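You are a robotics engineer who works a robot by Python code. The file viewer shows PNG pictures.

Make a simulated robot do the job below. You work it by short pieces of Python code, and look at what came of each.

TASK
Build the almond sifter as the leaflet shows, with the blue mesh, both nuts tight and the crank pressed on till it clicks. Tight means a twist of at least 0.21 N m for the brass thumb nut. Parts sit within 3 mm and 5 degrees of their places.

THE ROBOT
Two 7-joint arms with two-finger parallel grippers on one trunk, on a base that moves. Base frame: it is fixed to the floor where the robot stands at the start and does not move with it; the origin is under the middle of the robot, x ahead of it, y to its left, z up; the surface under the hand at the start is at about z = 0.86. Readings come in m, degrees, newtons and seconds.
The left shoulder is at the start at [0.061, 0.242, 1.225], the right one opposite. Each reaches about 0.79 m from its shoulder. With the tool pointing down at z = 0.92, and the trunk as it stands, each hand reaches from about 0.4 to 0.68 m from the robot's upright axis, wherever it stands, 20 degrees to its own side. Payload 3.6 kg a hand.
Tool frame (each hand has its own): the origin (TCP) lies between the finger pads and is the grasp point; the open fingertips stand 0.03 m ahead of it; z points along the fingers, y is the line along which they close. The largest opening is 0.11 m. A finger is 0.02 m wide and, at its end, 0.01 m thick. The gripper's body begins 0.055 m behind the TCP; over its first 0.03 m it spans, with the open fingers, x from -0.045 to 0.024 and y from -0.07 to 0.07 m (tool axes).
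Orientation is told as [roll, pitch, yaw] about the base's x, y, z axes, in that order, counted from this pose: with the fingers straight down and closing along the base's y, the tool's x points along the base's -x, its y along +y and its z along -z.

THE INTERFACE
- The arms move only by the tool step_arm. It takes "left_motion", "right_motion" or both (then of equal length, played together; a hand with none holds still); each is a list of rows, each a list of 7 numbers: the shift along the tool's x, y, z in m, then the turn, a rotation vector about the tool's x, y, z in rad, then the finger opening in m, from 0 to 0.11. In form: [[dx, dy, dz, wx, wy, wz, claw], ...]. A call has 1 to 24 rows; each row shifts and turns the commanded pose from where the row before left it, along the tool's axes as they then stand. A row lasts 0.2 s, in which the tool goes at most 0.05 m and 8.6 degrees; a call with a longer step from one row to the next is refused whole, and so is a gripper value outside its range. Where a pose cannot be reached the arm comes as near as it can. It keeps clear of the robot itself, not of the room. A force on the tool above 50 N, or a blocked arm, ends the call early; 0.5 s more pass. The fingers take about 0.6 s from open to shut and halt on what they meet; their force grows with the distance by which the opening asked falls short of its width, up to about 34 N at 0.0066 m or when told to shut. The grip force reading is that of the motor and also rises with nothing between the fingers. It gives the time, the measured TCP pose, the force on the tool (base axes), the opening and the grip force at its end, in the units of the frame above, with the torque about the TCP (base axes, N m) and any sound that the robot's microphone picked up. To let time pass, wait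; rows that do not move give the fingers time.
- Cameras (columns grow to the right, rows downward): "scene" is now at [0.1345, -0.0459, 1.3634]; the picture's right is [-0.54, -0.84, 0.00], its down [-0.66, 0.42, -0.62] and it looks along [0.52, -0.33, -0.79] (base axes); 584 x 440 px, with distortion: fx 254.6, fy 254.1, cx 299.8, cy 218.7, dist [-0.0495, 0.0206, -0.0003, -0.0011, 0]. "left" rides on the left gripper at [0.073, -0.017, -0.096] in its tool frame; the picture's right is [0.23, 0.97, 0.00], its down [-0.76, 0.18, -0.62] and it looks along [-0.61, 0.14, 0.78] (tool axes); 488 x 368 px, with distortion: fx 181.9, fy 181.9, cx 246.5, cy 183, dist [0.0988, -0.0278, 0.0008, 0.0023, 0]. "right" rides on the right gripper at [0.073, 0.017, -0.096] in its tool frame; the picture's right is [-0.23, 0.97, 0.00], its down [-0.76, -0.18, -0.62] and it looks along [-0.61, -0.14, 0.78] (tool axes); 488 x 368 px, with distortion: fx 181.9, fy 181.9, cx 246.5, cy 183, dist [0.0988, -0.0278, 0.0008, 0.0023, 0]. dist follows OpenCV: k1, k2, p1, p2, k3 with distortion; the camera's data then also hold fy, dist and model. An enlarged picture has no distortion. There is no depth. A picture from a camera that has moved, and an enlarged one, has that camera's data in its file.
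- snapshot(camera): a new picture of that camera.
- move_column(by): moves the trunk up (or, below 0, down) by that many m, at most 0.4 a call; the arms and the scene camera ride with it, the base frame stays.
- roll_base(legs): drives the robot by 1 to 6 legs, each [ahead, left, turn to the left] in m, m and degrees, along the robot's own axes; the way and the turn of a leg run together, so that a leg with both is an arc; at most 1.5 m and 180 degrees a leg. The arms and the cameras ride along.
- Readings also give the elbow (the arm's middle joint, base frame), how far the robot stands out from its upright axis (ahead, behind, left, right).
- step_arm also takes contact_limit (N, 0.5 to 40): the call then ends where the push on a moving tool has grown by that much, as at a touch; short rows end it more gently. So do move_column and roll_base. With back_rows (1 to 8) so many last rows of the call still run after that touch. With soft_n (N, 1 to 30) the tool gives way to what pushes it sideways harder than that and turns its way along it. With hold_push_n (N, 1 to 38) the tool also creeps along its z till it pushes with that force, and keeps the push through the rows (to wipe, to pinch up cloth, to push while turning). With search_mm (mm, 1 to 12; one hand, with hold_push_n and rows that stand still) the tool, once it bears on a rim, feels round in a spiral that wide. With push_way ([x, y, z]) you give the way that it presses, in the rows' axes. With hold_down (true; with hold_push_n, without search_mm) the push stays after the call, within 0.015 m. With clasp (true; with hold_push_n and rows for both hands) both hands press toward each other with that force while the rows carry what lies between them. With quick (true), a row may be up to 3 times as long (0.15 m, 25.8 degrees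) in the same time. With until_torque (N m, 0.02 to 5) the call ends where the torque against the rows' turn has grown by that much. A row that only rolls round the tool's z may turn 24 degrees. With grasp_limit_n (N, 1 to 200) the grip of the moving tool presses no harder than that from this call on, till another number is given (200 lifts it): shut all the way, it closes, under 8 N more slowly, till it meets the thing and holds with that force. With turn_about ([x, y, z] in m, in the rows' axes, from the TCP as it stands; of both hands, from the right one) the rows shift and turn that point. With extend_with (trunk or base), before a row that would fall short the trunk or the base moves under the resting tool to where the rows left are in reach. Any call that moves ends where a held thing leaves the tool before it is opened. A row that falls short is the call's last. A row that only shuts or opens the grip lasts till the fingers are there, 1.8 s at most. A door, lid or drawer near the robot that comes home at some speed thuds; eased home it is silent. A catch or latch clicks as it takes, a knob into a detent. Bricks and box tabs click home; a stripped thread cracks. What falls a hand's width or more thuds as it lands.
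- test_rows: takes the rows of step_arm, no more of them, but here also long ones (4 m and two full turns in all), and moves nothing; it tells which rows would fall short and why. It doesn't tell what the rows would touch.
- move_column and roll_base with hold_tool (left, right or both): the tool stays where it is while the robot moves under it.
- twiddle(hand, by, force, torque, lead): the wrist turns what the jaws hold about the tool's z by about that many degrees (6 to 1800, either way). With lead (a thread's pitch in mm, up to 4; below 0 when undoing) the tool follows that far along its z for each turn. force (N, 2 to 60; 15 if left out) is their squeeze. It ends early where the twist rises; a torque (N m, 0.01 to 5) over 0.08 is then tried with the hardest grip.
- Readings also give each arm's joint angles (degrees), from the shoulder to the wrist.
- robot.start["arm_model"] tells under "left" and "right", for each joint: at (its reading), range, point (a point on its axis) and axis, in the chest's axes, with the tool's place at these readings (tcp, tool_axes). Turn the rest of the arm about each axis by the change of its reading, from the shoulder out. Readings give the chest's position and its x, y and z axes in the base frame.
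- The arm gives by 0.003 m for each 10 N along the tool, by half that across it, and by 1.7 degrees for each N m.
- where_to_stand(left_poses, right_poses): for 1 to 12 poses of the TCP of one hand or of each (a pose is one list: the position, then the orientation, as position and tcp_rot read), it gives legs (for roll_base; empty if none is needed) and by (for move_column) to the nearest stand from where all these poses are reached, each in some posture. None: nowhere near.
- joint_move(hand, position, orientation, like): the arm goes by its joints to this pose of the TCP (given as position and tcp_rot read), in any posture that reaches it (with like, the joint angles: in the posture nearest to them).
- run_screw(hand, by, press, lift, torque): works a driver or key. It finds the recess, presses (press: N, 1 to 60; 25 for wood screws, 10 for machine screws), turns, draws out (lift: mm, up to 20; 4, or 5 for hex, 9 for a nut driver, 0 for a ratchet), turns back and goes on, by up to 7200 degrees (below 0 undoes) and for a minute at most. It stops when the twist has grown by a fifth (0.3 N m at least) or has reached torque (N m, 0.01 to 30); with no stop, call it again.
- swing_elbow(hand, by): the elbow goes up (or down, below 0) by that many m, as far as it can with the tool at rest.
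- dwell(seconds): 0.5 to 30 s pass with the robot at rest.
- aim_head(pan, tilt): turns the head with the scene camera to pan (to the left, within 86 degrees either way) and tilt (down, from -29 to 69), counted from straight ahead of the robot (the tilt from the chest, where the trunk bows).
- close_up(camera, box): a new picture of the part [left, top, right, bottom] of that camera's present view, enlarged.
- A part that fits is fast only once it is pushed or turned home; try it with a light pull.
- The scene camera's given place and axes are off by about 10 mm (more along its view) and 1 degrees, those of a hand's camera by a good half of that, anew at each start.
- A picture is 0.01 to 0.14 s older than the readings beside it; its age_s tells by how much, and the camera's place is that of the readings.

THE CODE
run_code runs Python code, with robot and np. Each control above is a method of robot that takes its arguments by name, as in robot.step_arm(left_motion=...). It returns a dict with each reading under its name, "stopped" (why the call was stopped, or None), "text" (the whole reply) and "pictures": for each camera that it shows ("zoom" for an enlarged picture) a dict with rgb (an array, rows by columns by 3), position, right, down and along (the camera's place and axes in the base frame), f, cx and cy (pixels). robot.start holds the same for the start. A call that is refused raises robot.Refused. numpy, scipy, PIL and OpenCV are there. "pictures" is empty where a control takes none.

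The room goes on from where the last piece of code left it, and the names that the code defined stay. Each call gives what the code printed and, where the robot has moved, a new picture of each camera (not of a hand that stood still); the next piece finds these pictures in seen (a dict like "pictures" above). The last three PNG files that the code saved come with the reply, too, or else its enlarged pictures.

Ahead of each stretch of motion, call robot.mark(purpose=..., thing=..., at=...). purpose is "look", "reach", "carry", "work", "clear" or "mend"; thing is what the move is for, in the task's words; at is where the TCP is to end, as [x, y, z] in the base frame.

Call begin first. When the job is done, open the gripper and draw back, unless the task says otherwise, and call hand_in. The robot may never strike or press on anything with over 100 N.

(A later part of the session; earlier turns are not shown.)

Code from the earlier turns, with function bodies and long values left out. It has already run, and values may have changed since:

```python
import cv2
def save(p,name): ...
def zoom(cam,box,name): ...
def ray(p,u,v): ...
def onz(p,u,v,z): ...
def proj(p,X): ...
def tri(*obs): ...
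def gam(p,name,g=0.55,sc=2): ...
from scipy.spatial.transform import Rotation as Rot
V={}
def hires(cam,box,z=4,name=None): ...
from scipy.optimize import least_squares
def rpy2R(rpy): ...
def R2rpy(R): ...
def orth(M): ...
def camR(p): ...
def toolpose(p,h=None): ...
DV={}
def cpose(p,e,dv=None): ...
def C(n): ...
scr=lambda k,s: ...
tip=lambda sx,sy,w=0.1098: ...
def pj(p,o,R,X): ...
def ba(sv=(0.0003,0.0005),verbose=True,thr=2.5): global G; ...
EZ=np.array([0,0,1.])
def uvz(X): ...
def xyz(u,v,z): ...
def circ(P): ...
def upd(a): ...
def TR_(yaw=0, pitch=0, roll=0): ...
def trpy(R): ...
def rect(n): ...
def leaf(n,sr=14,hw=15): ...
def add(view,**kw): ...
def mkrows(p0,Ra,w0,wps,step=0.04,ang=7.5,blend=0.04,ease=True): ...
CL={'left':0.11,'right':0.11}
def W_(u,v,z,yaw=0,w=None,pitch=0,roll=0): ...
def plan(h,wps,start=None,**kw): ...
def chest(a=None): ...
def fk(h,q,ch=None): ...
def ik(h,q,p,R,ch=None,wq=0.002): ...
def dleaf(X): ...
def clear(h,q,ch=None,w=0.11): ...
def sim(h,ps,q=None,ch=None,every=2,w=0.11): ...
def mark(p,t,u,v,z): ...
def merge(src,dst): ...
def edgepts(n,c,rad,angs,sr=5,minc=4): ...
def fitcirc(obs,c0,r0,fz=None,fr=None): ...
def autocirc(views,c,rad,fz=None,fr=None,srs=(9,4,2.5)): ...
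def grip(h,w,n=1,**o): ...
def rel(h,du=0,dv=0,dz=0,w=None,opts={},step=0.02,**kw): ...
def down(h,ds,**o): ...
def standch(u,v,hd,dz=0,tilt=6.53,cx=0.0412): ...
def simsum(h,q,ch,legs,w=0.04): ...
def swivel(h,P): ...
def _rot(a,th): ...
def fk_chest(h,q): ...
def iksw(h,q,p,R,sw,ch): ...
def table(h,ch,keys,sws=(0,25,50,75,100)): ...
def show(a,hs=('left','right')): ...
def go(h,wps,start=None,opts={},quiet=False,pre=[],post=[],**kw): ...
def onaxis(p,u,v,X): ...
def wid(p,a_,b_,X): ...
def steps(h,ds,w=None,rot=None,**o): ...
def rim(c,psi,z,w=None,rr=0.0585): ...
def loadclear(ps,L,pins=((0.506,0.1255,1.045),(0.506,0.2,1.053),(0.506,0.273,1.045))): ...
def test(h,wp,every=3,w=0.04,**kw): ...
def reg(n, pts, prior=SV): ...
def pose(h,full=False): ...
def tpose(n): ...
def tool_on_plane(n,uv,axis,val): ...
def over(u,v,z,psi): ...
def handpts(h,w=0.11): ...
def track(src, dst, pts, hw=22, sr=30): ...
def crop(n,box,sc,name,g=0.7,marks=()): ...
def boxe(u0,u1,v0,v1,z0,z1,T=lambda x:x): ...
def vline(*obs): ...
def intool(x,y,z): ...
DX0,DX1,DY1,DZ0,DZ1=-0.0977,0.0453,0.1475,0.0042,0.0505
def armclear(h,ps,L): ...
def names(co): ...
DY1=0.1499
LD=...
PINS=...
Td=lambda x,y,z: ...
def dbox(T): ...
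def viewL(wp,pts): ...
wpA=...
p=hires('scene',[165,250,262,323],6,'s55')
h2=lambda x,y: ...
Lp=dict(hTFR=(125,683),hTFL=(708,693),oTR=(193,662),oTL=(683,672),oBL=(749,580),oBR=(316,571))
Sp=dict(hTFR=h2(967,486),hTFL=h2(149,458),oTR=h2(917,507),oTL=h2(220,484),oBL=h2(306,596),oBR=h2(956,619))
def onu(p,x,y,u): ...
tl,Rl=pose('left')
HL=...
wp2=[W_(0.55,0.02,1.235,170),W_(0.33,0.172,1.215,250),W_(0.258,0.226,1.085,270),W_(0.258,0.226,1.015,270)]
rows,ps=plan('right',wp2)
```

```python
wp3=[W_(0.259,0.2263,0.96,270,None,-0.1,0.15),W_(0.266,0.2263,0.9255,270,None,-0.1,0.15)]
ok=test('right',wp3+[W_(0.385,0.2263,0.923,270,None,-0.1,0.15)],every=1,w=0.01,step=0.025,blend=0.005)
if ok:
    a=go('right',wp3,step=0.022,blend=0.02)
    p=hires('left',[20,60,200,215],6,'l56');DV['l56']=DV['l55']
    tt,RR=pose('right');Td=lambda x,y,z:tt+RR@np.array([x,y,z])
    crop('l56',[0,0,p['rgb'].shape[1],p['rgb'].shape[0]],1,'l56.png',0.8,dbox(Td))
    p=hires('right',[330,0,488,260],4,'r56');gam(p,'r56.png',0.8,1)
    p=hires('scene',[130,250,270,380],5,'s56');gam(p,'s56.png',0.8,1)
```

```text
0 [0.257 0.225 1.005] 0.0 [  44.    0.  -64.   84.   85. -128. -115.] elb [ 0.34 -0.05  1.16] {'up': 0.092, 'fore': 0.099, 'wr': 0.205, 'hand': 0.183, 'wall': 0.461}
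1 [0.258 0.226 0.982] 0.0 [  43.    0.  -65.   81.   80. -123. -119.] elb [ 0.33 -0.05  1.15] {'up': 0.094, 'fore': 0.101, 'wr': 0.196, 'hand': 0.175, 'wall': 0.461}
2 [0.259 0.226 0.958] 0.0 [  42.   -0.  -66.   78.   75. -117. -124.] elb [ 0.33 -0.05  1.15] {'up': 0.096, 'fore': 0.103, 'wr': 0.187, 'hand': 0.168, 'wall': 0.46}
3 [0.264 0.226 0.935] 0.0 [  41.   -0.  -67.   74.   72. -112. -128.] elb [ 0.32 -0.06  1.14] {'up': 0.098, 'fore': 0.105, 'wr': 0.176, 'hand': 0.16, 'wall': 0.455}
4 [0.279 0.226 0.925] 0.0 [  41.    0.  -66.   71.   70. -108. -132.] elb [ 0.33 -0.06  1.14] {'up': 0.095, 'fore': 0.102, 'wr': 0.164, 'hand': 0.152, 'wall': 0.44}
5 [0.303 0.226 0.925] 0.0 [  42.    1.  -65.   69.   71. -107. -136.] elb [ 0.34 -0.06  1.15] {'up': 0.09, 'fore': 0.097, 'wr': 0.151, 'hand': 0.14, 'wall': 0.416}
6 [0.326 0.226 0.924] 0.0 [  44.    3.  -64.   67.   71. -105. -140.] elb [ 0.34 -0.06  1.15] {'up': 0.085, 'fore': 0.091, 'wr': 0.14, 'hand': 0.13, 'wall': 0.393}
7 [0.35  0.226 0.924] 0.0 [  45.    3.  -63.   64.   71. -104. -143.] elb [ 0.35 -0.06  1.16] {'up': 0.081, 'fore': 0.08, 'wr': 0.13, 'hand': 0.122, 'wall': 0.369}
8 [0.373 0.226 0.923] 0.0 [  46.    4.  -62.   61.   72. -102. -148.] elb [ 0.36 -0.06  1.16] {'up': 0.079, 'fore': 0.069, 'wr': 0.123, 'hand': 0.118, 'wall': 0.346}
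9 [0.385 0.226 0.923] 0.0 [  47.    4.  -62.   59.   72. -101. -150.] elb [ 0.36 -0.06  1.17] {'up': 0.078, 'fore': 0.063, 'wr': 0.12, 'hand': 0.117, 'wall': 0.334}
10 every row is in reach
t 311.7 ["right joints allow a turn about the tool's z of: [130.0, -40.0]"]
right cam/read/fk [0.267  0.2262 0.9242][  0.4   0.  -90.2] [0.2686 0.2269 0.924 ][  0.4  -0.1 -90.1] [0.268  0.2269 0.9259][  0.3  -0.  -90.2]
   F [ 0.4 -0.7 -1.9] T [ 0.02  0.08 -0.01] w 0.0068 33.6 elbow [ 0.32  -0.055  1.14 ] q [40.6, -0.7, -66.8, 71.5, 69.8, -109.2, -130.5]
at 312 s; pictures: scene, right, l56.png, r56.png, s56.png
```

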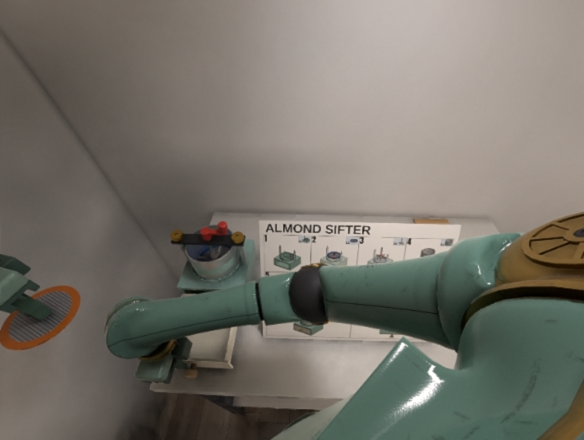

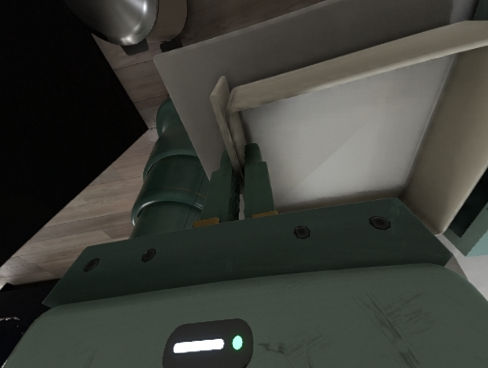

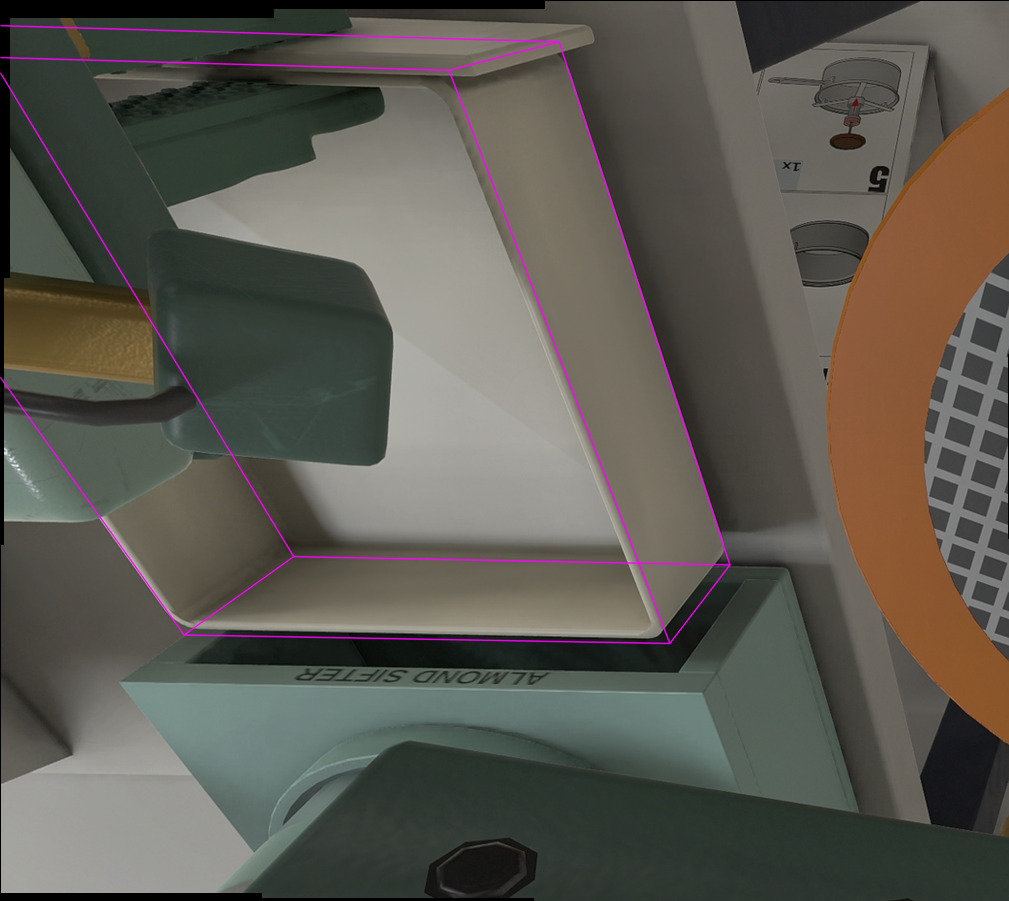

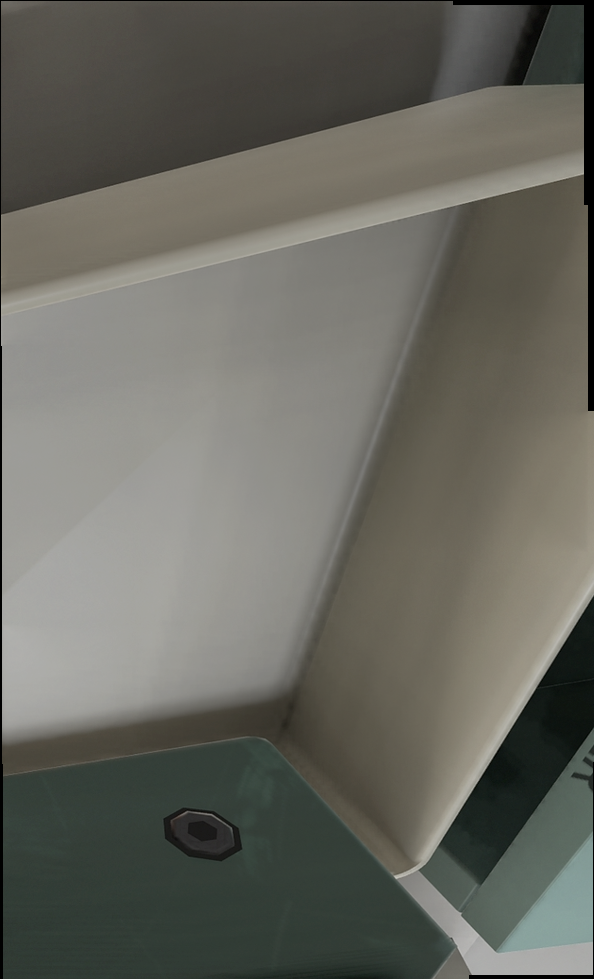

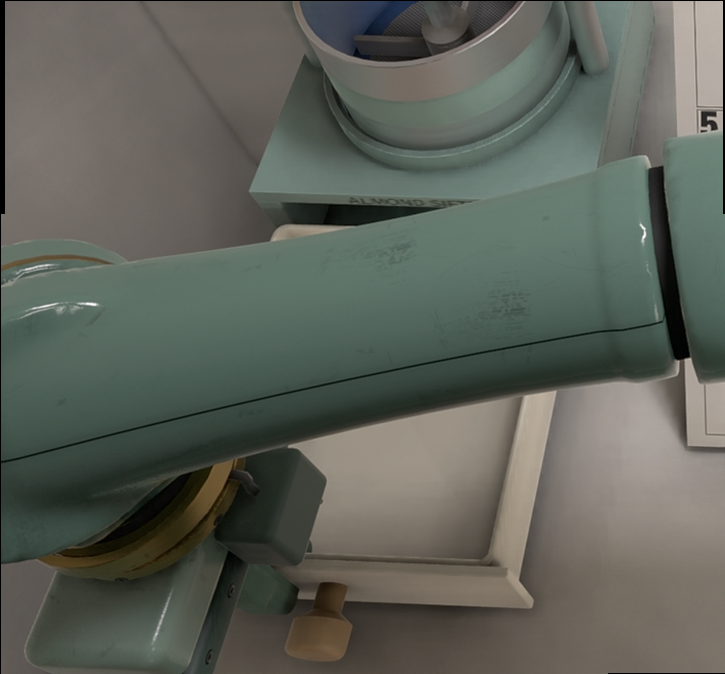

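```python
for n_,pts in [('l56',dict(hTFR=(121,683),hTFL=(703.5,693))),('s56',dict(hTFL=(249,191))),('r56',dict(hTFR=(497,951)))]:
    reg(n_,pts)
def edgepts(n,a_,b_,r=4,k=14):
    g_=cv2.GaussianBlur(V[n]['rgb'].astype(np.float32),(0,0),0.8);a_=np.array(a_,float);b_=np.array(b_,float);d=(b_-a_)/np.linalg.norm(b_-a_);nn=np.array([-d[1],d[0]]);out=[]
    for s_ in np.linspace(0,1,k):
        c_=a_+s_*(b_-a_);ts=np.arange(-r,r+0.01,0.25);prof=0
        for j in (-2,0,2):
            P_=c_+j*d+ts[:,None]*nn;prof=prof+cv2.remap(g_,P_[:,0].astype(np.float32)[None],P_[:,1].astype(np.float32)[None],cv2.INTER_CUBIC)[0]
        gr=np.linalg.norm(np.gradient(prof,axis=0),axis=1);out.append(c_+ts[np.argmax(gr)]*nn)
    return np.array(out)
E=[('l56',(568,75),(718,535),((DX1,0,DZ1),(DX1,DY1,DZ1))),('l56',(500,225),(618,540),((DX1-0.003,0,DZ0),(DX1-0.003,DY1,DZ0))),
   ('l56',(250,632),(635,638),((DX0,0.149,DZ0),(DX1,0.149,DZ0))),('l56',(108,528),(168,612),((DX0,0,DZ0),(DX0,DY1,DZ0))),
   ('s56',(555,405),(523,565),((DX0,0,DZ1),(DX0,DY1,DZ1))),('s56',(295,224),(345,226),((DX0,0.149,DZ0),(DX1,0.149,DZ0))),('s56',(360,601),(515,607),((DX0,-0.003,DZ1),(DX1,-0.003,DZ1)))]
EP=[edgepts(n_,a_,b_,r=3) for n_,a_,b_,_ in E]
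def fres(x):
    R_=Rot.from_rotvec(xyz(*x[3:])).as_matrix()@RR;t_=tt+xyz(*x[:3]);r=[]
    for (n_,_,_,seg),P_ in zip(E,EP):
        q=proj(C(n_),t_+np.array(seg)@R_.T);d=q[1]-q[0];d/=np.linalg.norm(d);r.append((P_-q[0])@[-d[1],d[0]])
    return np.r_[np.concatenate(r),x[:3]/0.002,x[3:]/0.005]
so=least_squares(fres,np.zeros(6),x_scale=0.001,loss='soft_l1');print((so.x[:3]*1000).round(2),np.degrees(so.x[3:]).round(2),so.fun[:-6].reshape(len(E),-1).mean(1).round(1))
Rd=Rot.from_rotvec(xyz(*so.x[3:])).as_matrix()@RR;td=tt+xyz(*so.x[:3])
for nm,P_ in [('end L top',(DX1,DY1,DZ0)),('end L bot',(DX1,DY1,DZ1)),('end R top',(DX0,DY1,DZ0)),('end R bot',(DX0,DY1,DZ1)),('front L bot',(DX1,0,DZ1)),('front R bot',(DX0,0,DZ1))]:
    t2,R2=tpose('r56');print(nm,uvz(td+Rd@P_).round(4),'by right cam',uvz(t2+R2@P_).round(4),'by pose',uvz(tt+RR@P_).round(4))
```

```text
l56 [ 0.56 -1.33  0.23] [ 0.01 -0.08 -0.04] [ 1.1 -1.1 -1.8  1.6]
s56 [ 0.02 -0.11 -0.03] [-0.02 -0.   -0.01] [ 0.1 -0. ]
r56 [ 0.32  0.26 -0.3 ] [ 0.02 -0.    0.02] [ 0.1 -0.2]
[-0.68  0.68 -0.25] [-0.34  0.08 -0.4 ] [-0.5 -0.2 -0.1  0.2  0.2  0.7 -0.3]
end L top [0.4175 0.271  0.9204] by right cam [0.4174 0.2714 0.9206] by pose [0.4179 0.2714 0.9211]
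end L bot [0.4178 0.2707 0.8741] by right cam [0.4177 0.2714 0.8743] by pose [0.4182 0.2714 0.8748]
end R top [0.4161 0.128  0.9213] by right cam [0.4169 0.1284 0.9205] by pose [0.4175 0.1284 0.9212]
end R bot [0.4163 0.1277 0.875 ] by right cam [0.4172 0.1284 0.8742] by pose [0.4177 0.1284 0.8749]
front L bot [0.2679 0.2722 0.8734] by right cam [0.2678 0.2719 0.8734] by pose [0.2683 0.2719 0.8739]
front R bot [0.2664 0.1293 0.8743] by right cam [0.2673 0.1289 0.8733] by pose [0.2678 0.1289 0.874 ]
at 312 s; pictures: none, as the robot has not moved
```

```python
mark('carry','drawer',0.383,0.2268,0.9228)
a=steps('right',[(0.007,0.0002,0),(0.012,0,0),(0.016,0,-0.0005),(0.02,0.0002,-0.0005),(0.02,0,-0.0005),(0.02,0,-0.0005),(0.02,0,0)],rot=(0,0,0.25),contact_limit=4)
p=hires('left',[20,60,200,215],6,'l57');DV['l57']=DV['l56'];gam(p,'l57.png',0.8,1)
print(clear('right',a['right_joint angles'],w=0.01))
```

```text
t 316.8 ["right joints allow a turn about the tool's z of: [250.0, -20.0]"]
right cam/read/fk [0.3825 0.2282 0.9231][  0.5   0.  -90.2] [0.3829 0.2271 0.9232][  0.5   0.  -90.1] [0.3837 0.2276 0.9252][  0.5  -0.  -90.2]
   F [ 0.1 -0.1 -2.4] T [0.03 0.11 0.01] w 0.0068 33.9 elbow [ 0.359 -0.059  1.167] q [47.2, 4.0, -61.7, 59.4, 71.7, -101.3, -148.9]
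{'up': np.float64(0.07797704063090871), 'fore': np.float64(0.06500146276669497), 'wr': np.float64(0.12149020907325796), 'hand': np.float64(0.11789326451241088), 'wall': np.float64(0.33566916014375925)}
at 317 s; pictures: scene, right, l57.png
```

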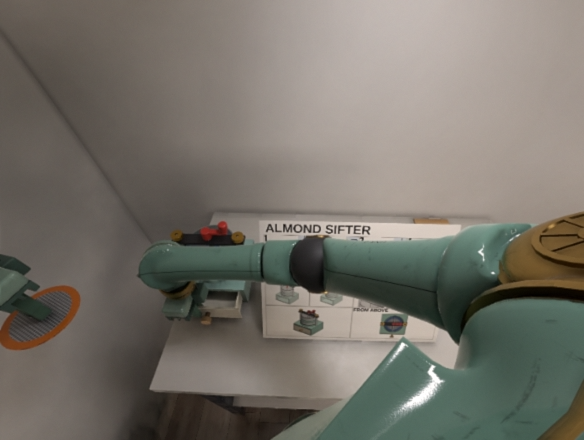

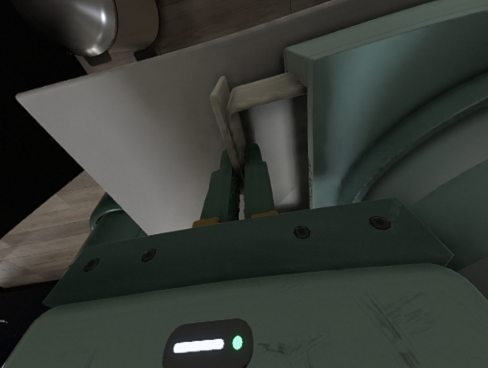

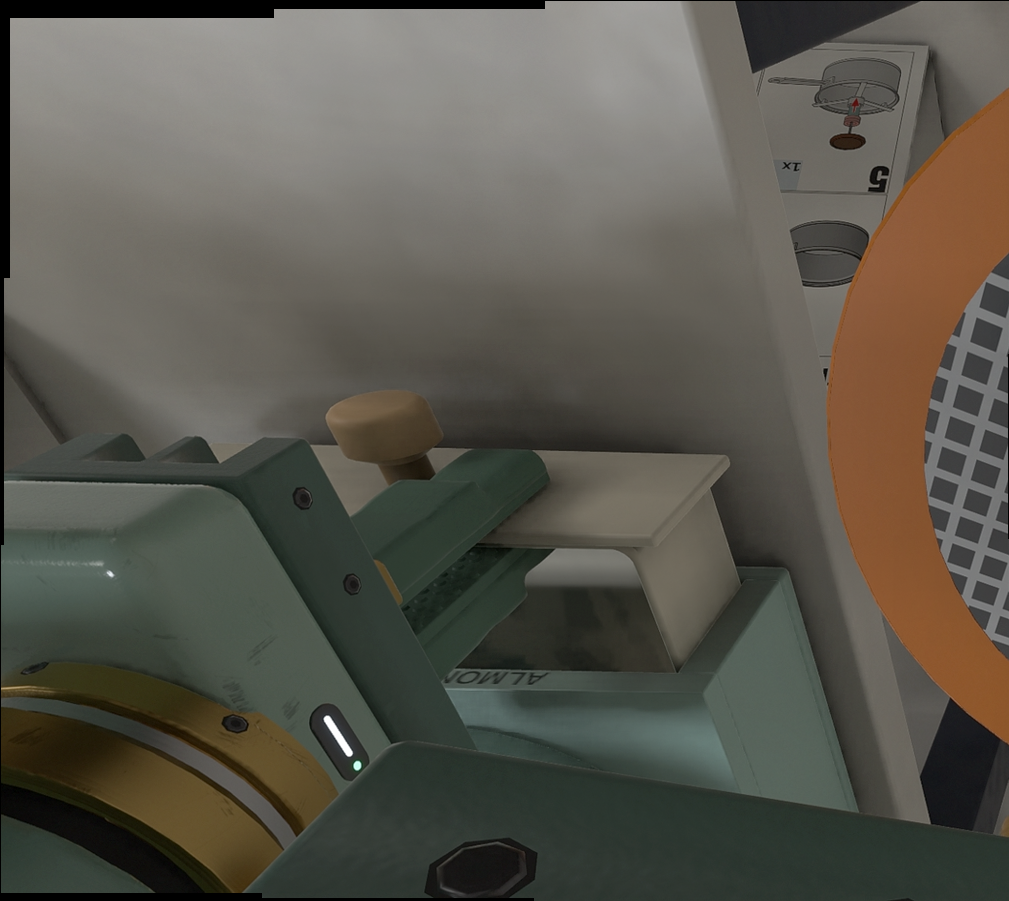

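```python
p=hires('scene',[160,265,257,338],6,'s57');gam(p,'s57.png',0.8,2)
def onv(p,x,y,v):
    o,d=ray(p,x,y);o=uvz(o);d=uvz(d);return o+d*(v-o[1])/d[1]
print(onv(C('l57'),374,409,0.2012).round(4))
circ=lambda u,v,z,r:np.array([xyz(u,v+r*np.cos(k),z+r*np.sin(k)) for k in np.linspace(0,2*np.pi,30)])
kk=onv(C('l57'),374,409,0.2012)
crop('l57',[280,350,520,530],4,'a.png',0.8,[circ(*kk,0.0125)])
crop('s57',[0,0,p['rgb'].shape[1],p['rgb'].shape[0]],2,'s57.png',0.8,[circ(*kk,0.0125)])
```

```text
[0.3547 0.2012 0.8998]
at 317 s; pictures: a.png, s57.png
```

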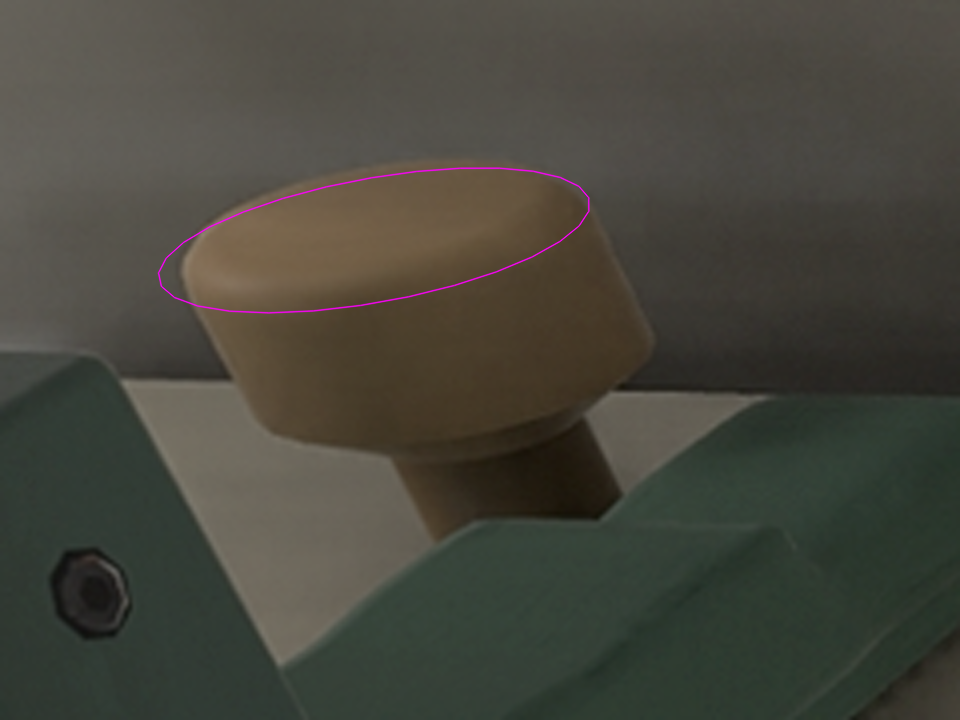

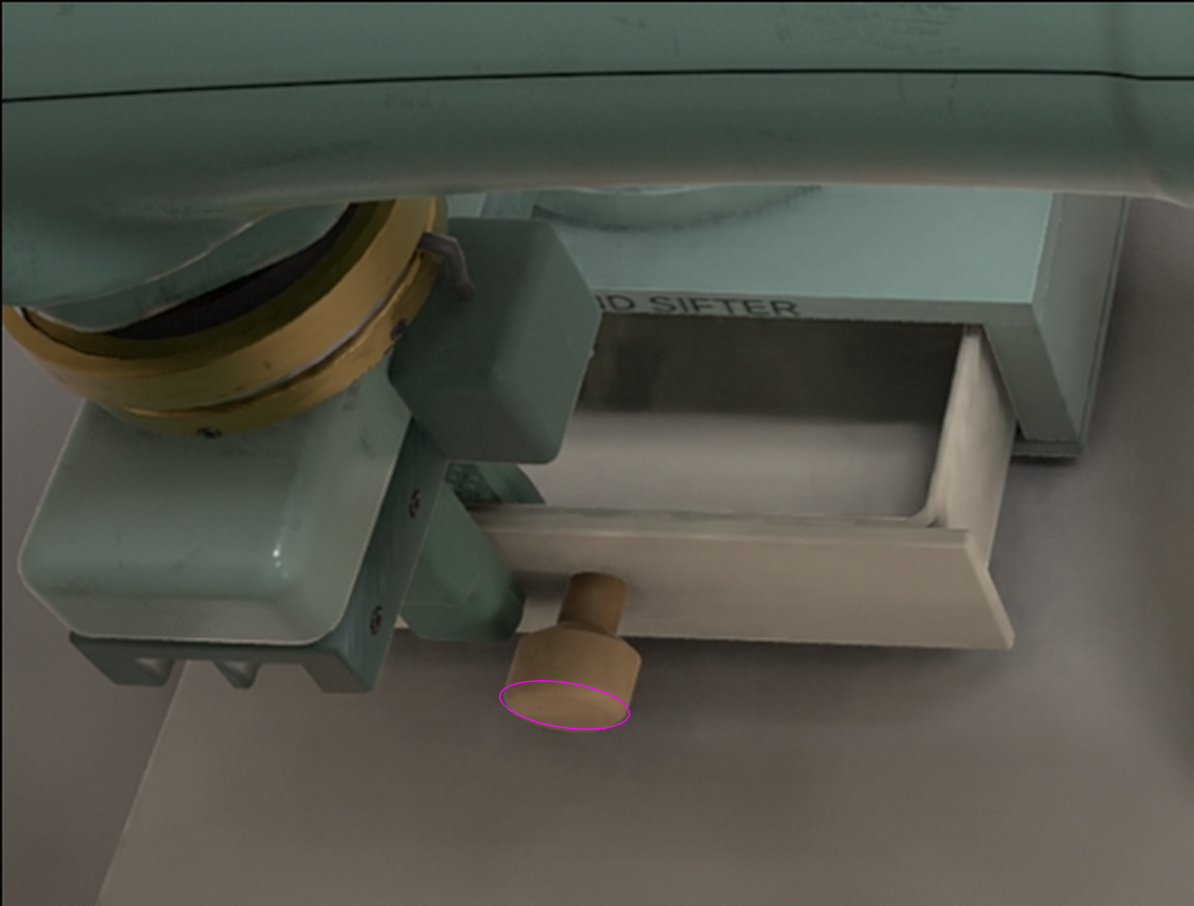

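```python
tt,RR=pose('right')
mark('clear','drawer',0.381,0.2276,0.966)
d_=[float(x) for x in RR.T@(-0.0015*EZ)]
a=upd(robot.step_arm(right_motion=[[*d_,0,0,0,0.0],[0,0,0,0,0,0,0.022]]));CL['right']=0.022;show(a,('right',))
mark('reach','drawer knob',0.323,0.2005,0.921)
wp4=[W_(0.381,0.2276,0.968,270),W_(0.321,0.2005,0.962,270),W_(0.323,0.2005,0.921,270)]
if test('right',wp4,every=0,step=0.018,blend=0.012):
    a=go('right',wp4,step=0.018,blend=0.012)
    p=hires('left',[20,60,200,215],6,'l58');DV['l58']=DV['l56'];gam(p,'l58.png',0.8,1)
```

```text
t 317.4 ["right joints allow a turn about the tool's z of: [250.0, -20.0]"]
right cam/read/fk [0.3834 0.2275 0.9229][  0.5   0.1 -90.2] [0.3838 0.2277 0.9226][  0.5  -0.1 -90.2] [0.3838 0.2281 0.9235][  0.4   0.  -90.3]
   F [ 0.2  0.3 -0.3] T [0.   0.02 0.  ] w 0.0218 0.0 elbow [ 0.36  -0.054  1.165] q [47.2, 3.8, -61.7, 58.8, 71.5, -100.8, -149.3]
10 every row is in reach
t 319.7 ["right joints allow a turn about the tool's z of: [180.0, -40.0]"]
right cam/read/fk [0.3213 0.2002 0.9202][  0.1  -0.1 -89.6] [0.3236 0.1993 0.9192][  0.   -0.1 -89.7] [0.3231 0.2    0.9216][ -0.   -0.1 -89.6]
   F [0.9 0.4 0.6] T [ 0.02  0.01 -0.01] w 0.0218 0.0 elbow [ 0.349 -0.088  1.141] q [40.4, 6.9, -63.8, 74.8, 71.6, -108.1, -136.8]
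at 320 s; pictures: scene, right, l58.png
```

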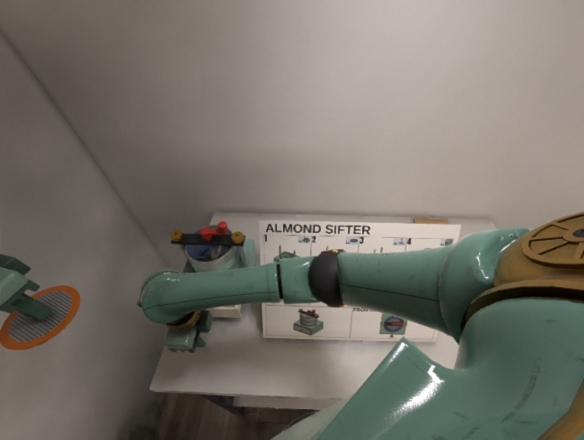

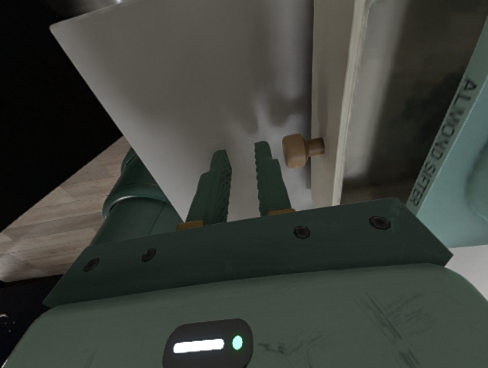

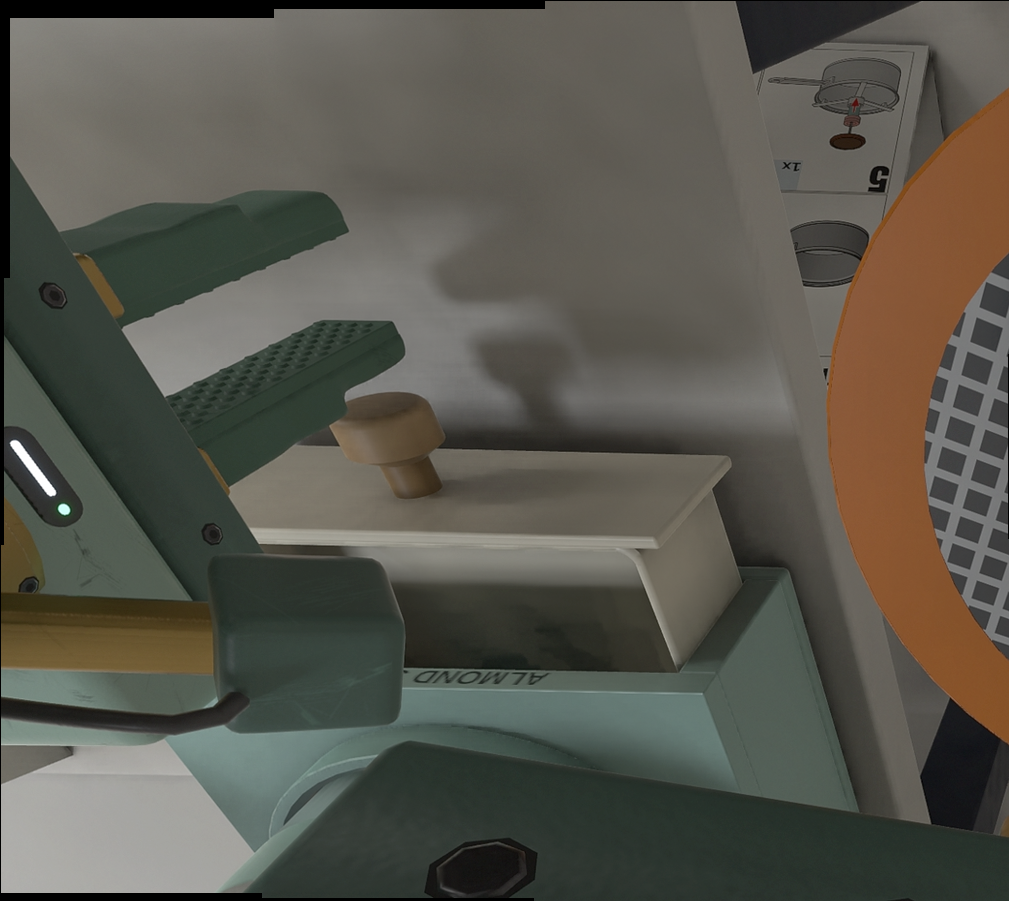

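```python
mark('work','drawer',0.3775,0.2003,0.921)
a=steps('right',[(0.012,0.0003,0.0005),(0.017,0,0),(0.017,0,0),(0.003,0,0),(0.002,0,0),(0.002,0,0),(0.0015,0,0),(0.001,0,0)],contact_limit=5)
p=hires('left',[30,120,190,215],6,'l59');DV['l59']=DV['l56'];gam(p,'l59.png',0.8,1)
p=hires('right',[240,0,440,215],5,'r59');gam(p,'r59.png',0.7,1)
p=hires('scene',[170,262,267,335],6,'s59');gam(p,'s59.png',0.8,2)
```

```text
t 323.3 ["right joints allow a turn about the tool's z of: [240.0, -30.0]", "stopped in row 8 (right hand): the force on the tool changed by as much as was asked; the commanded pose now lies on the row's line, as far along as the tool got"]
right cam/read/fk [0.3755 0.1998 0.922 ][ -0.2  -0.  -89.6] [0.3752 0.1998 0.9204][ -0.4  -0.1 -89.7] [0.3741 0.1997 0.9207][ -0.3  -0.1 -89.6]
   F [-2.1 -1.1  0.9] T [-0.05  0.02 -0.02] w 0.0214 0.1 elbow [ 0.37  -0.085  1.151] q [43.4, 8.9, -61.3, 68.8, 72.9, -104.5, -145.6]
at 323 s; pictures: scene, right, l59.png, r59.png, s59.png
```

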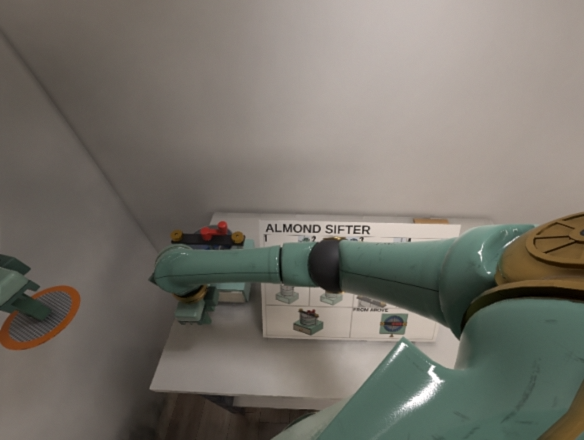

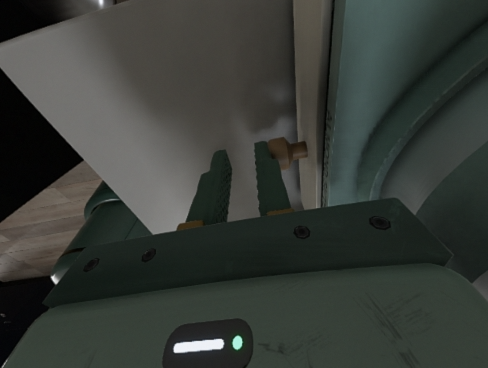

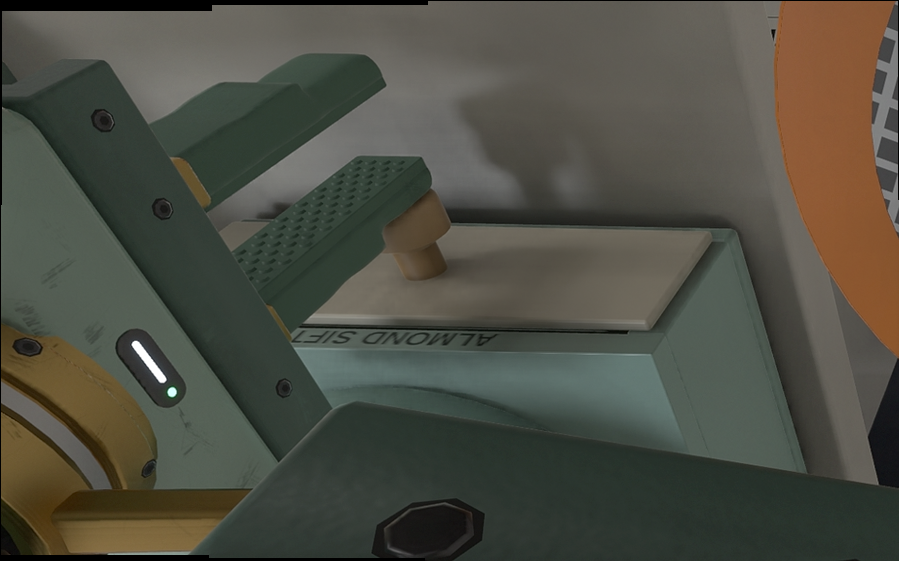

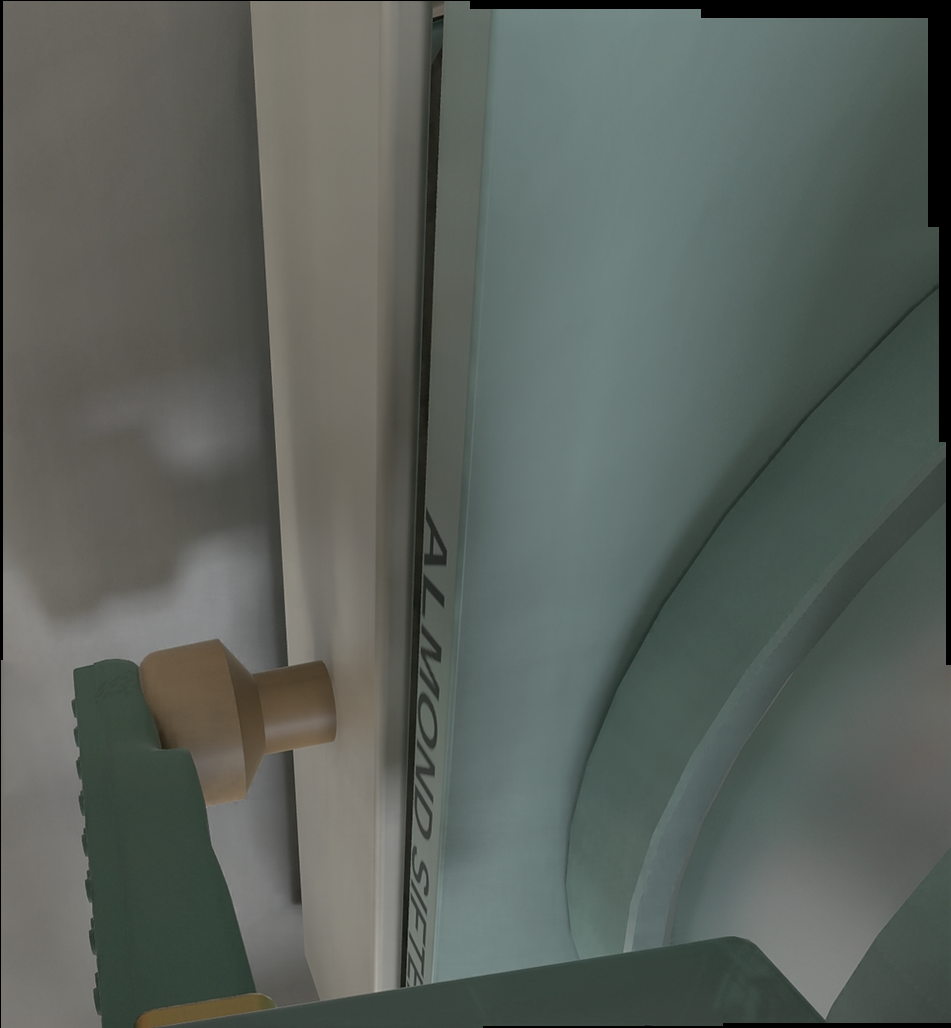

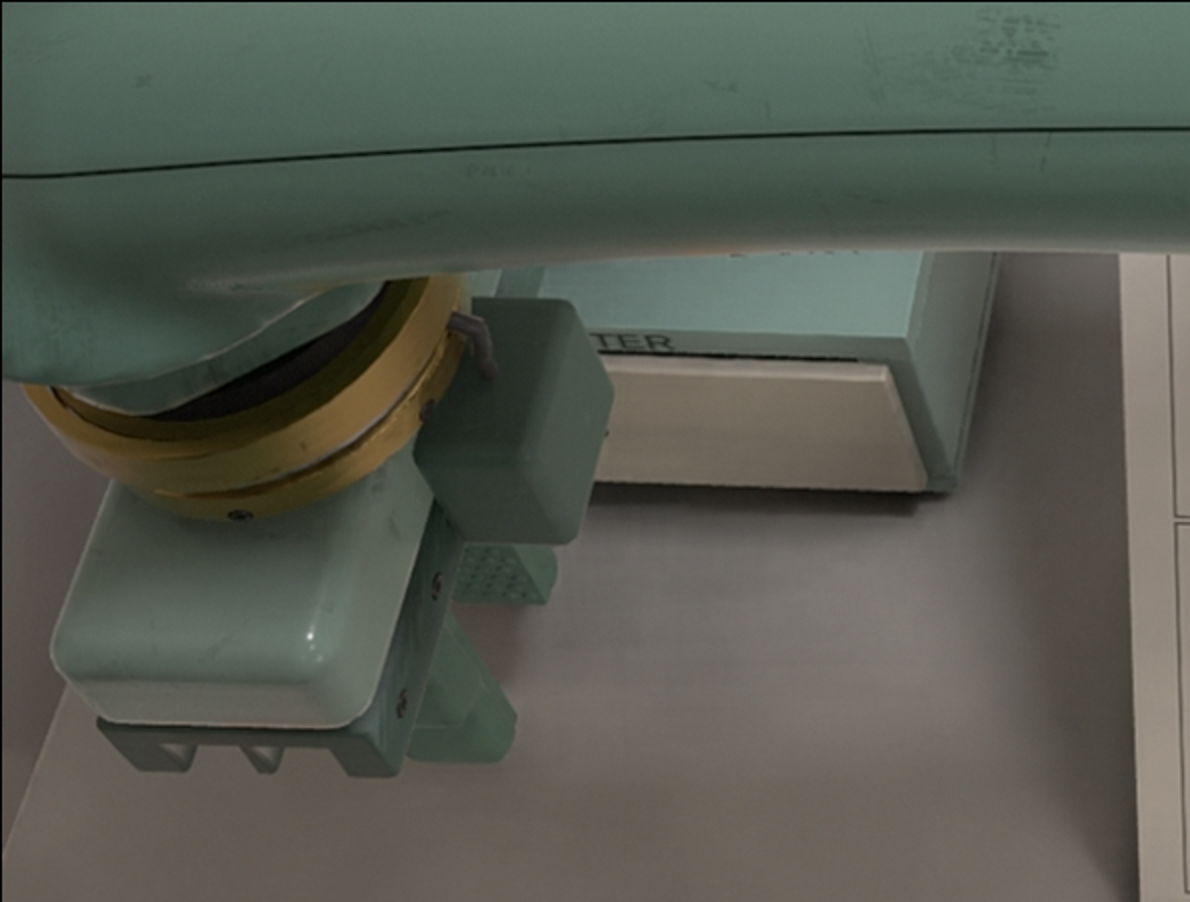

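```python
c=C('r59')
print('housing top edge',uvz(onz(c,466,480,0.9345)).round(4),'ceiling edge',uvz(onz(c,427,480,0.9245)).round(4),'plate inner top',uvz(onz(c,418,480,0.921)).round(4),'plate outer top',uvz(onz(c,381,480,0.921)).round(4),'plate bottom outer',uvz(onz(c,277,480,0.872)).round(4))
print('left: hTFL',onu(C('l59'),652,354,0.426).round(4),'plate TL inner',uvz(onz(C('l59'),648,330,0.9212)).round(4))
for wp in ([W_(0.345,0.2,0.93,270),W_(0.335,0.17,1.06,255,0.11),W_(0.36,0.05,1.22,190),W_(0.42,-0.15,1.28,130)],
           [W_(0.345,0.2,0.93,270),W_(0.335,0.18,1.08,255,0.11),W_(0.42,0.08,1.23,200),W_(0.56,-0.12,1.25,140)]):
    test('right',wp,every=2,w=0.11,blend=0.03);rows,ps=plan('right',wp,blend=0.03);loadclear(ps,handpts('right',0.11),pins=PINS)
```

```text
housing top edge [0.4273 0.241  0.9345] ceiling edge [0.4273 0.2382 0.9245] plate inner top [0.4276 0.2372 0.921 ] plate outer top [0.4239 0.238  0.921 ] plate bottom outer [0.4226 0.2245 0.872 ]
left: hTFL [0.426  0.2864 0.9368] plate TL inner [0.4289 0.2781 0.9212]
0 [0.356 0.2   0.927] 0.0 [  43.    9.  -62.   72.   73. -107. -141.] elb [ 0.36 -0.09  1.15] {'up': 0.067, 'fore': 0.068, 'wr': 0.104, 'hand': 0.096, 'wall': 0.347}
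2 [0.34  0.185 0.996] 0.0 [  46.   13.  -63.   89.   87. -123. -117.] elb [ 0.39 -0.1   1.16] {'up': 0.052, 'fore': 0.059, 'wr': 0.121, 'hand': 0.094, 'wall': 0.361}
4 [0.336 0.165 1.065] 0.0 [  55.   19.  -67.  101.  104. -130.  -92.] elb [ 0.43 -0.1   1.2 ] {'up': 0.046, 'fore': 0.053, 'wr': 0.138, 'hand': 0.081, 'wall': 0.363}
6 [0.342 0.138 1.103] 0.0 [  62.   26.  -70.  109.  113. -130.  -72.] elb [ 0.46 -0.12  1.24] {'up': 0.064, 'fore': 0.071, 'wr': 0.138, 'hand': 0.065, 'wall': 0.347}
8 [0.347 0.111 1.139] 0.0 [  69.   32.  -73.  116.  120. -128.  -54.] elb [ 0.48 -0.14  1.28] {'up': 0.097, 'fore': 0.104, 'wr': 0.145, 'hand': 0.07, 'wall': 0.327}
10 [0.353 0.083 1.176] 0.0 [  77.   37.  -75.  122.  127. -126.  -38.] elb [ 0.49 -0.16  1.31] {'up': 0.136, 'fore': 0.143, 'wr': 0.163, 'hand': 0.094, 'wall': 0.314}
12 [0.359 0.055 1.212] 0.0 [  85.   43.  -77.  127.  134. -124.  -24.] elb [ 0.5  -0.19  1.35] {'up': 0.175, 'fore': 0.182, 'wr': 0.187, 'hand': 0.12, 'wall': 0.307}
14 [0.372 0.011 1.232] 0.0 [  90.   53.  -78.  133.  139. -122.  -13.] elb [ 0.5  -0.24  1.38] {'up': 0.198, 'fore': 0.205, 'wr': 0.198, 'hand': 0.132, 'wall': 0.3}
16 [ 0.387 -0.039  1.247] 0.0 [  94.   64.  -79.  138.  143. -122.   -4.] elb [ 0.49 -0.3   1.39] {'up': 0.211, 'fore': 0.218, 'wr': 0.205, 'hand': 0.119, 'wall': 0.29}
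18 [ 0.401 -0.088  1.261] 0.0 [  99.   76.  -79.  141.  149. -124.    4.] elb [ 0.47 -0.36  1.39] {'up': 0.217, 'fore': 0.224, 'wr': 0.213, 'hand': 0.117, 'wall': 0.286}
20 [ 0.416 -0.138  1.276] 0.0 [ 102.   87.  -78.  141.  155. -130.   13.] elb [ 0.43 -0.42  1.39] {'up': 0.224, 'fore': 0.231, 'wr': 0.223, 'hand': 0.124, 'wall': 0.288}
21 [ 0.42 -0.15  1.28] 0.0 [ 103.   90.  -77.  141.  157. -132.   15.] elb [ 0.42 -0.43  1.39] {'up': 0.226, 'fore': 0.233, 'wr': 0.226, 'hand': 0.127, 'wall': 0.285}
22 every row is in reach
load: leaflet, wall, pins [0.0642 0.2845 0.0185] [ 7 21  0]
0 [0.356 0.2   0.927] 0.0 [  43.    9.  -62.   72.   73. -107. -141.] elb [ 0.36 -0.09  1.15] {'up': 0.067, 'fore': 0.069, 'wr': 0.105, 'hand': 0.096, 'wall': 0.347}
2 [0.341 0.191 0.997] 0.0 [  46.   12.  -62.   87.   87. -123. -118.] elb [ 0.39 -0.09  1.16] {'up': 0.055, 'fore': 0.062, 'wr': 0.126, 'hand': 0.101, 'wall': 0.361}
4 [0.337 0.179 1.073] 0.0 [  57.   17.  -67.   98.  105. -131.  -95.] elb [ 0.42 -0.09  1.21] {'up': 0.052, 'fore': 0.059, 'wr': 0.149, 'hand': 0.097, 'wall': 0.363}
6 [0.357 0.154 1.119] 0.0 [  65.   24.  -69.  105.  115. -131.  -77.] elb [ 0.46 -0.11  1.25] {'up': 0.076, 'fore': 0.083, 'wr': 0.142, 'hand': 0.071, 'wall': 0.335}
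8 [0.38  0.127 1.159] 0.0 [  72.   31.  -71.  110.  124. -130.  -62.] elb [ 0.48 -0.14  1.29] {'up': 0.112, 'fore': 0.119, 'wr': 0.143, 'hand': 0.055, 'wall': 0.297}
10 [0.403 0.1   1.2  ] 0.0 [  80.   38.  -73.  112.  131. -129.  -50.] elb [ 0.5  -0.17  1.33] {'up': 0.153, 'fore': 0.16, 'wr': 0.159, 'hand': 0.063, 'wall': 0.265}
12 [0.429 0.066 1.231] 0.0 [  86.   46.  -74.  115.  137. -128.  -39.] elb [ 0.5  -0.21  1.36] {'up': 0.183, 'fore': 0.19, 'wr': 0.176, 'hand': 0.084, 'wall': 0.236}
14 [0.464 0.017 1.236] 0.0 [  87.   57.  -75.  117.  138. -126.  -33.] elb [ 0.5  -0.26  1.37] {'up': 0.191, 'fore': 0.198, 'wr': 0.175, 'hand': 0.084, 'wall': 0.207}
16 [ 0.499 -0.033  1.241] 0.0 [  88.   67.  -75.  117.  139. -126.  -28.] elb [ 0.49 -0.32  1.37] {'up': 0.196, 'fore': 0.203, 'wr': 0.179, 'hand': 0.088, 'wall': 0.176}
18 [ 0.534 -0.083  1.246] 0.0 [  89.   75.  -75.  115.  139. -126.  -23.] elb [ 0.47 -0.36  1.38] {'up': 0.201, 'fore': 0.208, 'wr': 0.188, 'hand': 0.093, 'wall': 0.151}
20 [ 0.56 -0.12  1.25] 0.0 [  90.   80.  -76.  111.  139. -127.  -20.] elb [ 0.46 -0.38  1.38] {'up': 0.205, 'fore': 0.212, 'wr': 0.198, 'hand': 0.099, 'wall': 0.137}
21 every row is in reach
load: leaflet, wall, pins [0.0547 0.1367 0.0186] [ 9 20  0]
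at 323 s; pictures: scene
```

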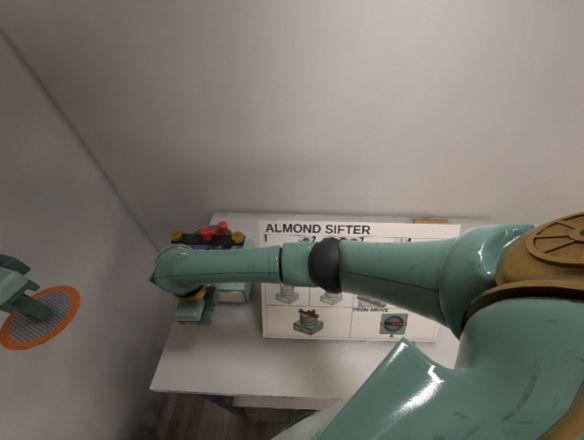

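```python
wp5=[W_(0.335,0.2,0.93,270),W_(0.31,0.2,1.05,262),W_(0.34,0.14,1.19,225,0.11),W_(0.45,-0.07,1.26,165)]
ok=test('right',wp5,every=2,w=0.11,blend=0.03);rows,ps=plan('right',wp5,blend=0.03);loadclear(ps,handpts('right',0.11),pins=PINS)
if ok:
    mark('clear','drawer',0.45,-0.07,1.26)
    a=go('right',wp5,blend=0.03)
    p=hires('scene',[160,205,275,325],6,'s60');gam(p,'s60.png',0.8,1)
```

```text
0 [0.357 0.2   0.925] 0.0 [  43.    9.  -62.   72.   73. -107. -142.] elb [ 0.36 -0.09  1.15] {'up': 0.067, 'fore': 0.068, 'wr': 0.104, 'hand': 0.095, 'wall': 0.347}
2 [0.324 0.2   0.982] 0.0 [  45.    9.  -63.   84.   83. -121. -122.] elb [ 0.37 -0.09  1.16] {'up': 0.064, 'fore': 0.071, 'wr': 0.137, 'hand': 0.115, 'wall': 0.379}
4 [0.313 0.197 1.053] 0.0 [  53.   12.  -66.   94.  100. -131. -101.] elb [ 0.4  -0.07  1.19] {'up': 0.057, 'fore': 0.064, 'wr': 0.168, 'hand': 0.122, 'wall': 0.388}
6 [0.323 0.175 1.108] 0.0 [  63.   18.  -70.  102.  113. -132.  -79.] elb [ 0.44 -0.08  1.24] {'up': 0.07, 'fore': 0.077, 'wr': 0.172, 'hand': 0.105, 'wall': 0.377}
8 [0.334 0.152 1.162] 0.0 [  73.   24.  -73.  109.  124. -130.  -61.] elb [ 0.47 -0.1   1.29] {'up': 0.114, 'fore': 0.121, 'wr': 0.182, 'hand': 0.104, 'wall': 0.349}
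10 [0.352 0.116 1.198] 0.0 [  81.   32.  -75.  115.  131. -128.  -48.] elb [ 0.49 -0.13  1.33] {'up': 0.152, 'fore': 0.159, 'wr': 0.186, 'hand': 0.098, 'wall': 0.319}
12 [0.378 0.067 1.214] 0.0 [  84.   43.  -76.  122.  134. -126.  -38.] elb [ 0.5  -0.19  1.35] {'up': 0.173, 'fore': 0.18, 'wr': 0.18, 'hand': 0.096, 'wall': 0.287}
14 [0.404 0.017 1.231] 0.0 [  88.   54.  -76.  127.  138. -124.  -30.] elb [ 0.5  -0.25  1.37] {'up': 0.191, 'fore': 0.198, 'wr': 0.184, 'hand': 0.1, 'wall': 0.263}
16 [ 0.43  -0.033  1.248] 0.0 [  91.   65.  -76.  130.  142. -125.  -24.] elb [ 0.49 -0.31  1.38] {'up': 0.204, 'fore': 0.211, 'wr': 0.192, 'hand': 0.104, 'wall': 0.242}
18 [ 0.45 -0.07  1.26] 0.0 [  94.   73.  -76.  130.  146. -127.  -19.] elb [ 0.47 -0.35  1.39] {'up': 0.21, 'fore': 0.217, 'wr': 0.2, 'hand': 0.108, 'wall': 0.226}
19 every row is in reach
load: leaflet, wall, pins [0.0953 0.2258 0.0182] [ 0 18  0]
t 327.6 ["right joints allow a turn about the tool's z of: [200.0, -180.0]"]
right cam/read/fk [ 0.4485 -0.071   1.2592][ -0.    0.4 165.1] [ 0.4494 -0.0712  1.2596][ -0.1   0.1 165. ] [ 0.4478 -0.0712  1.2599][ -0.1   0.2 165.1]
   F [ 0.2  0.3 -0.7] T [0.01 0.   0.  ] w 0.1101 0.0 elbow [ 0.475 -0.352  1.384] q [91.7, 73.3, -73.7, 130.7, 146.2, -128.0, -17.8]
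at 328 s; pictures: scene, right, s60.png
```

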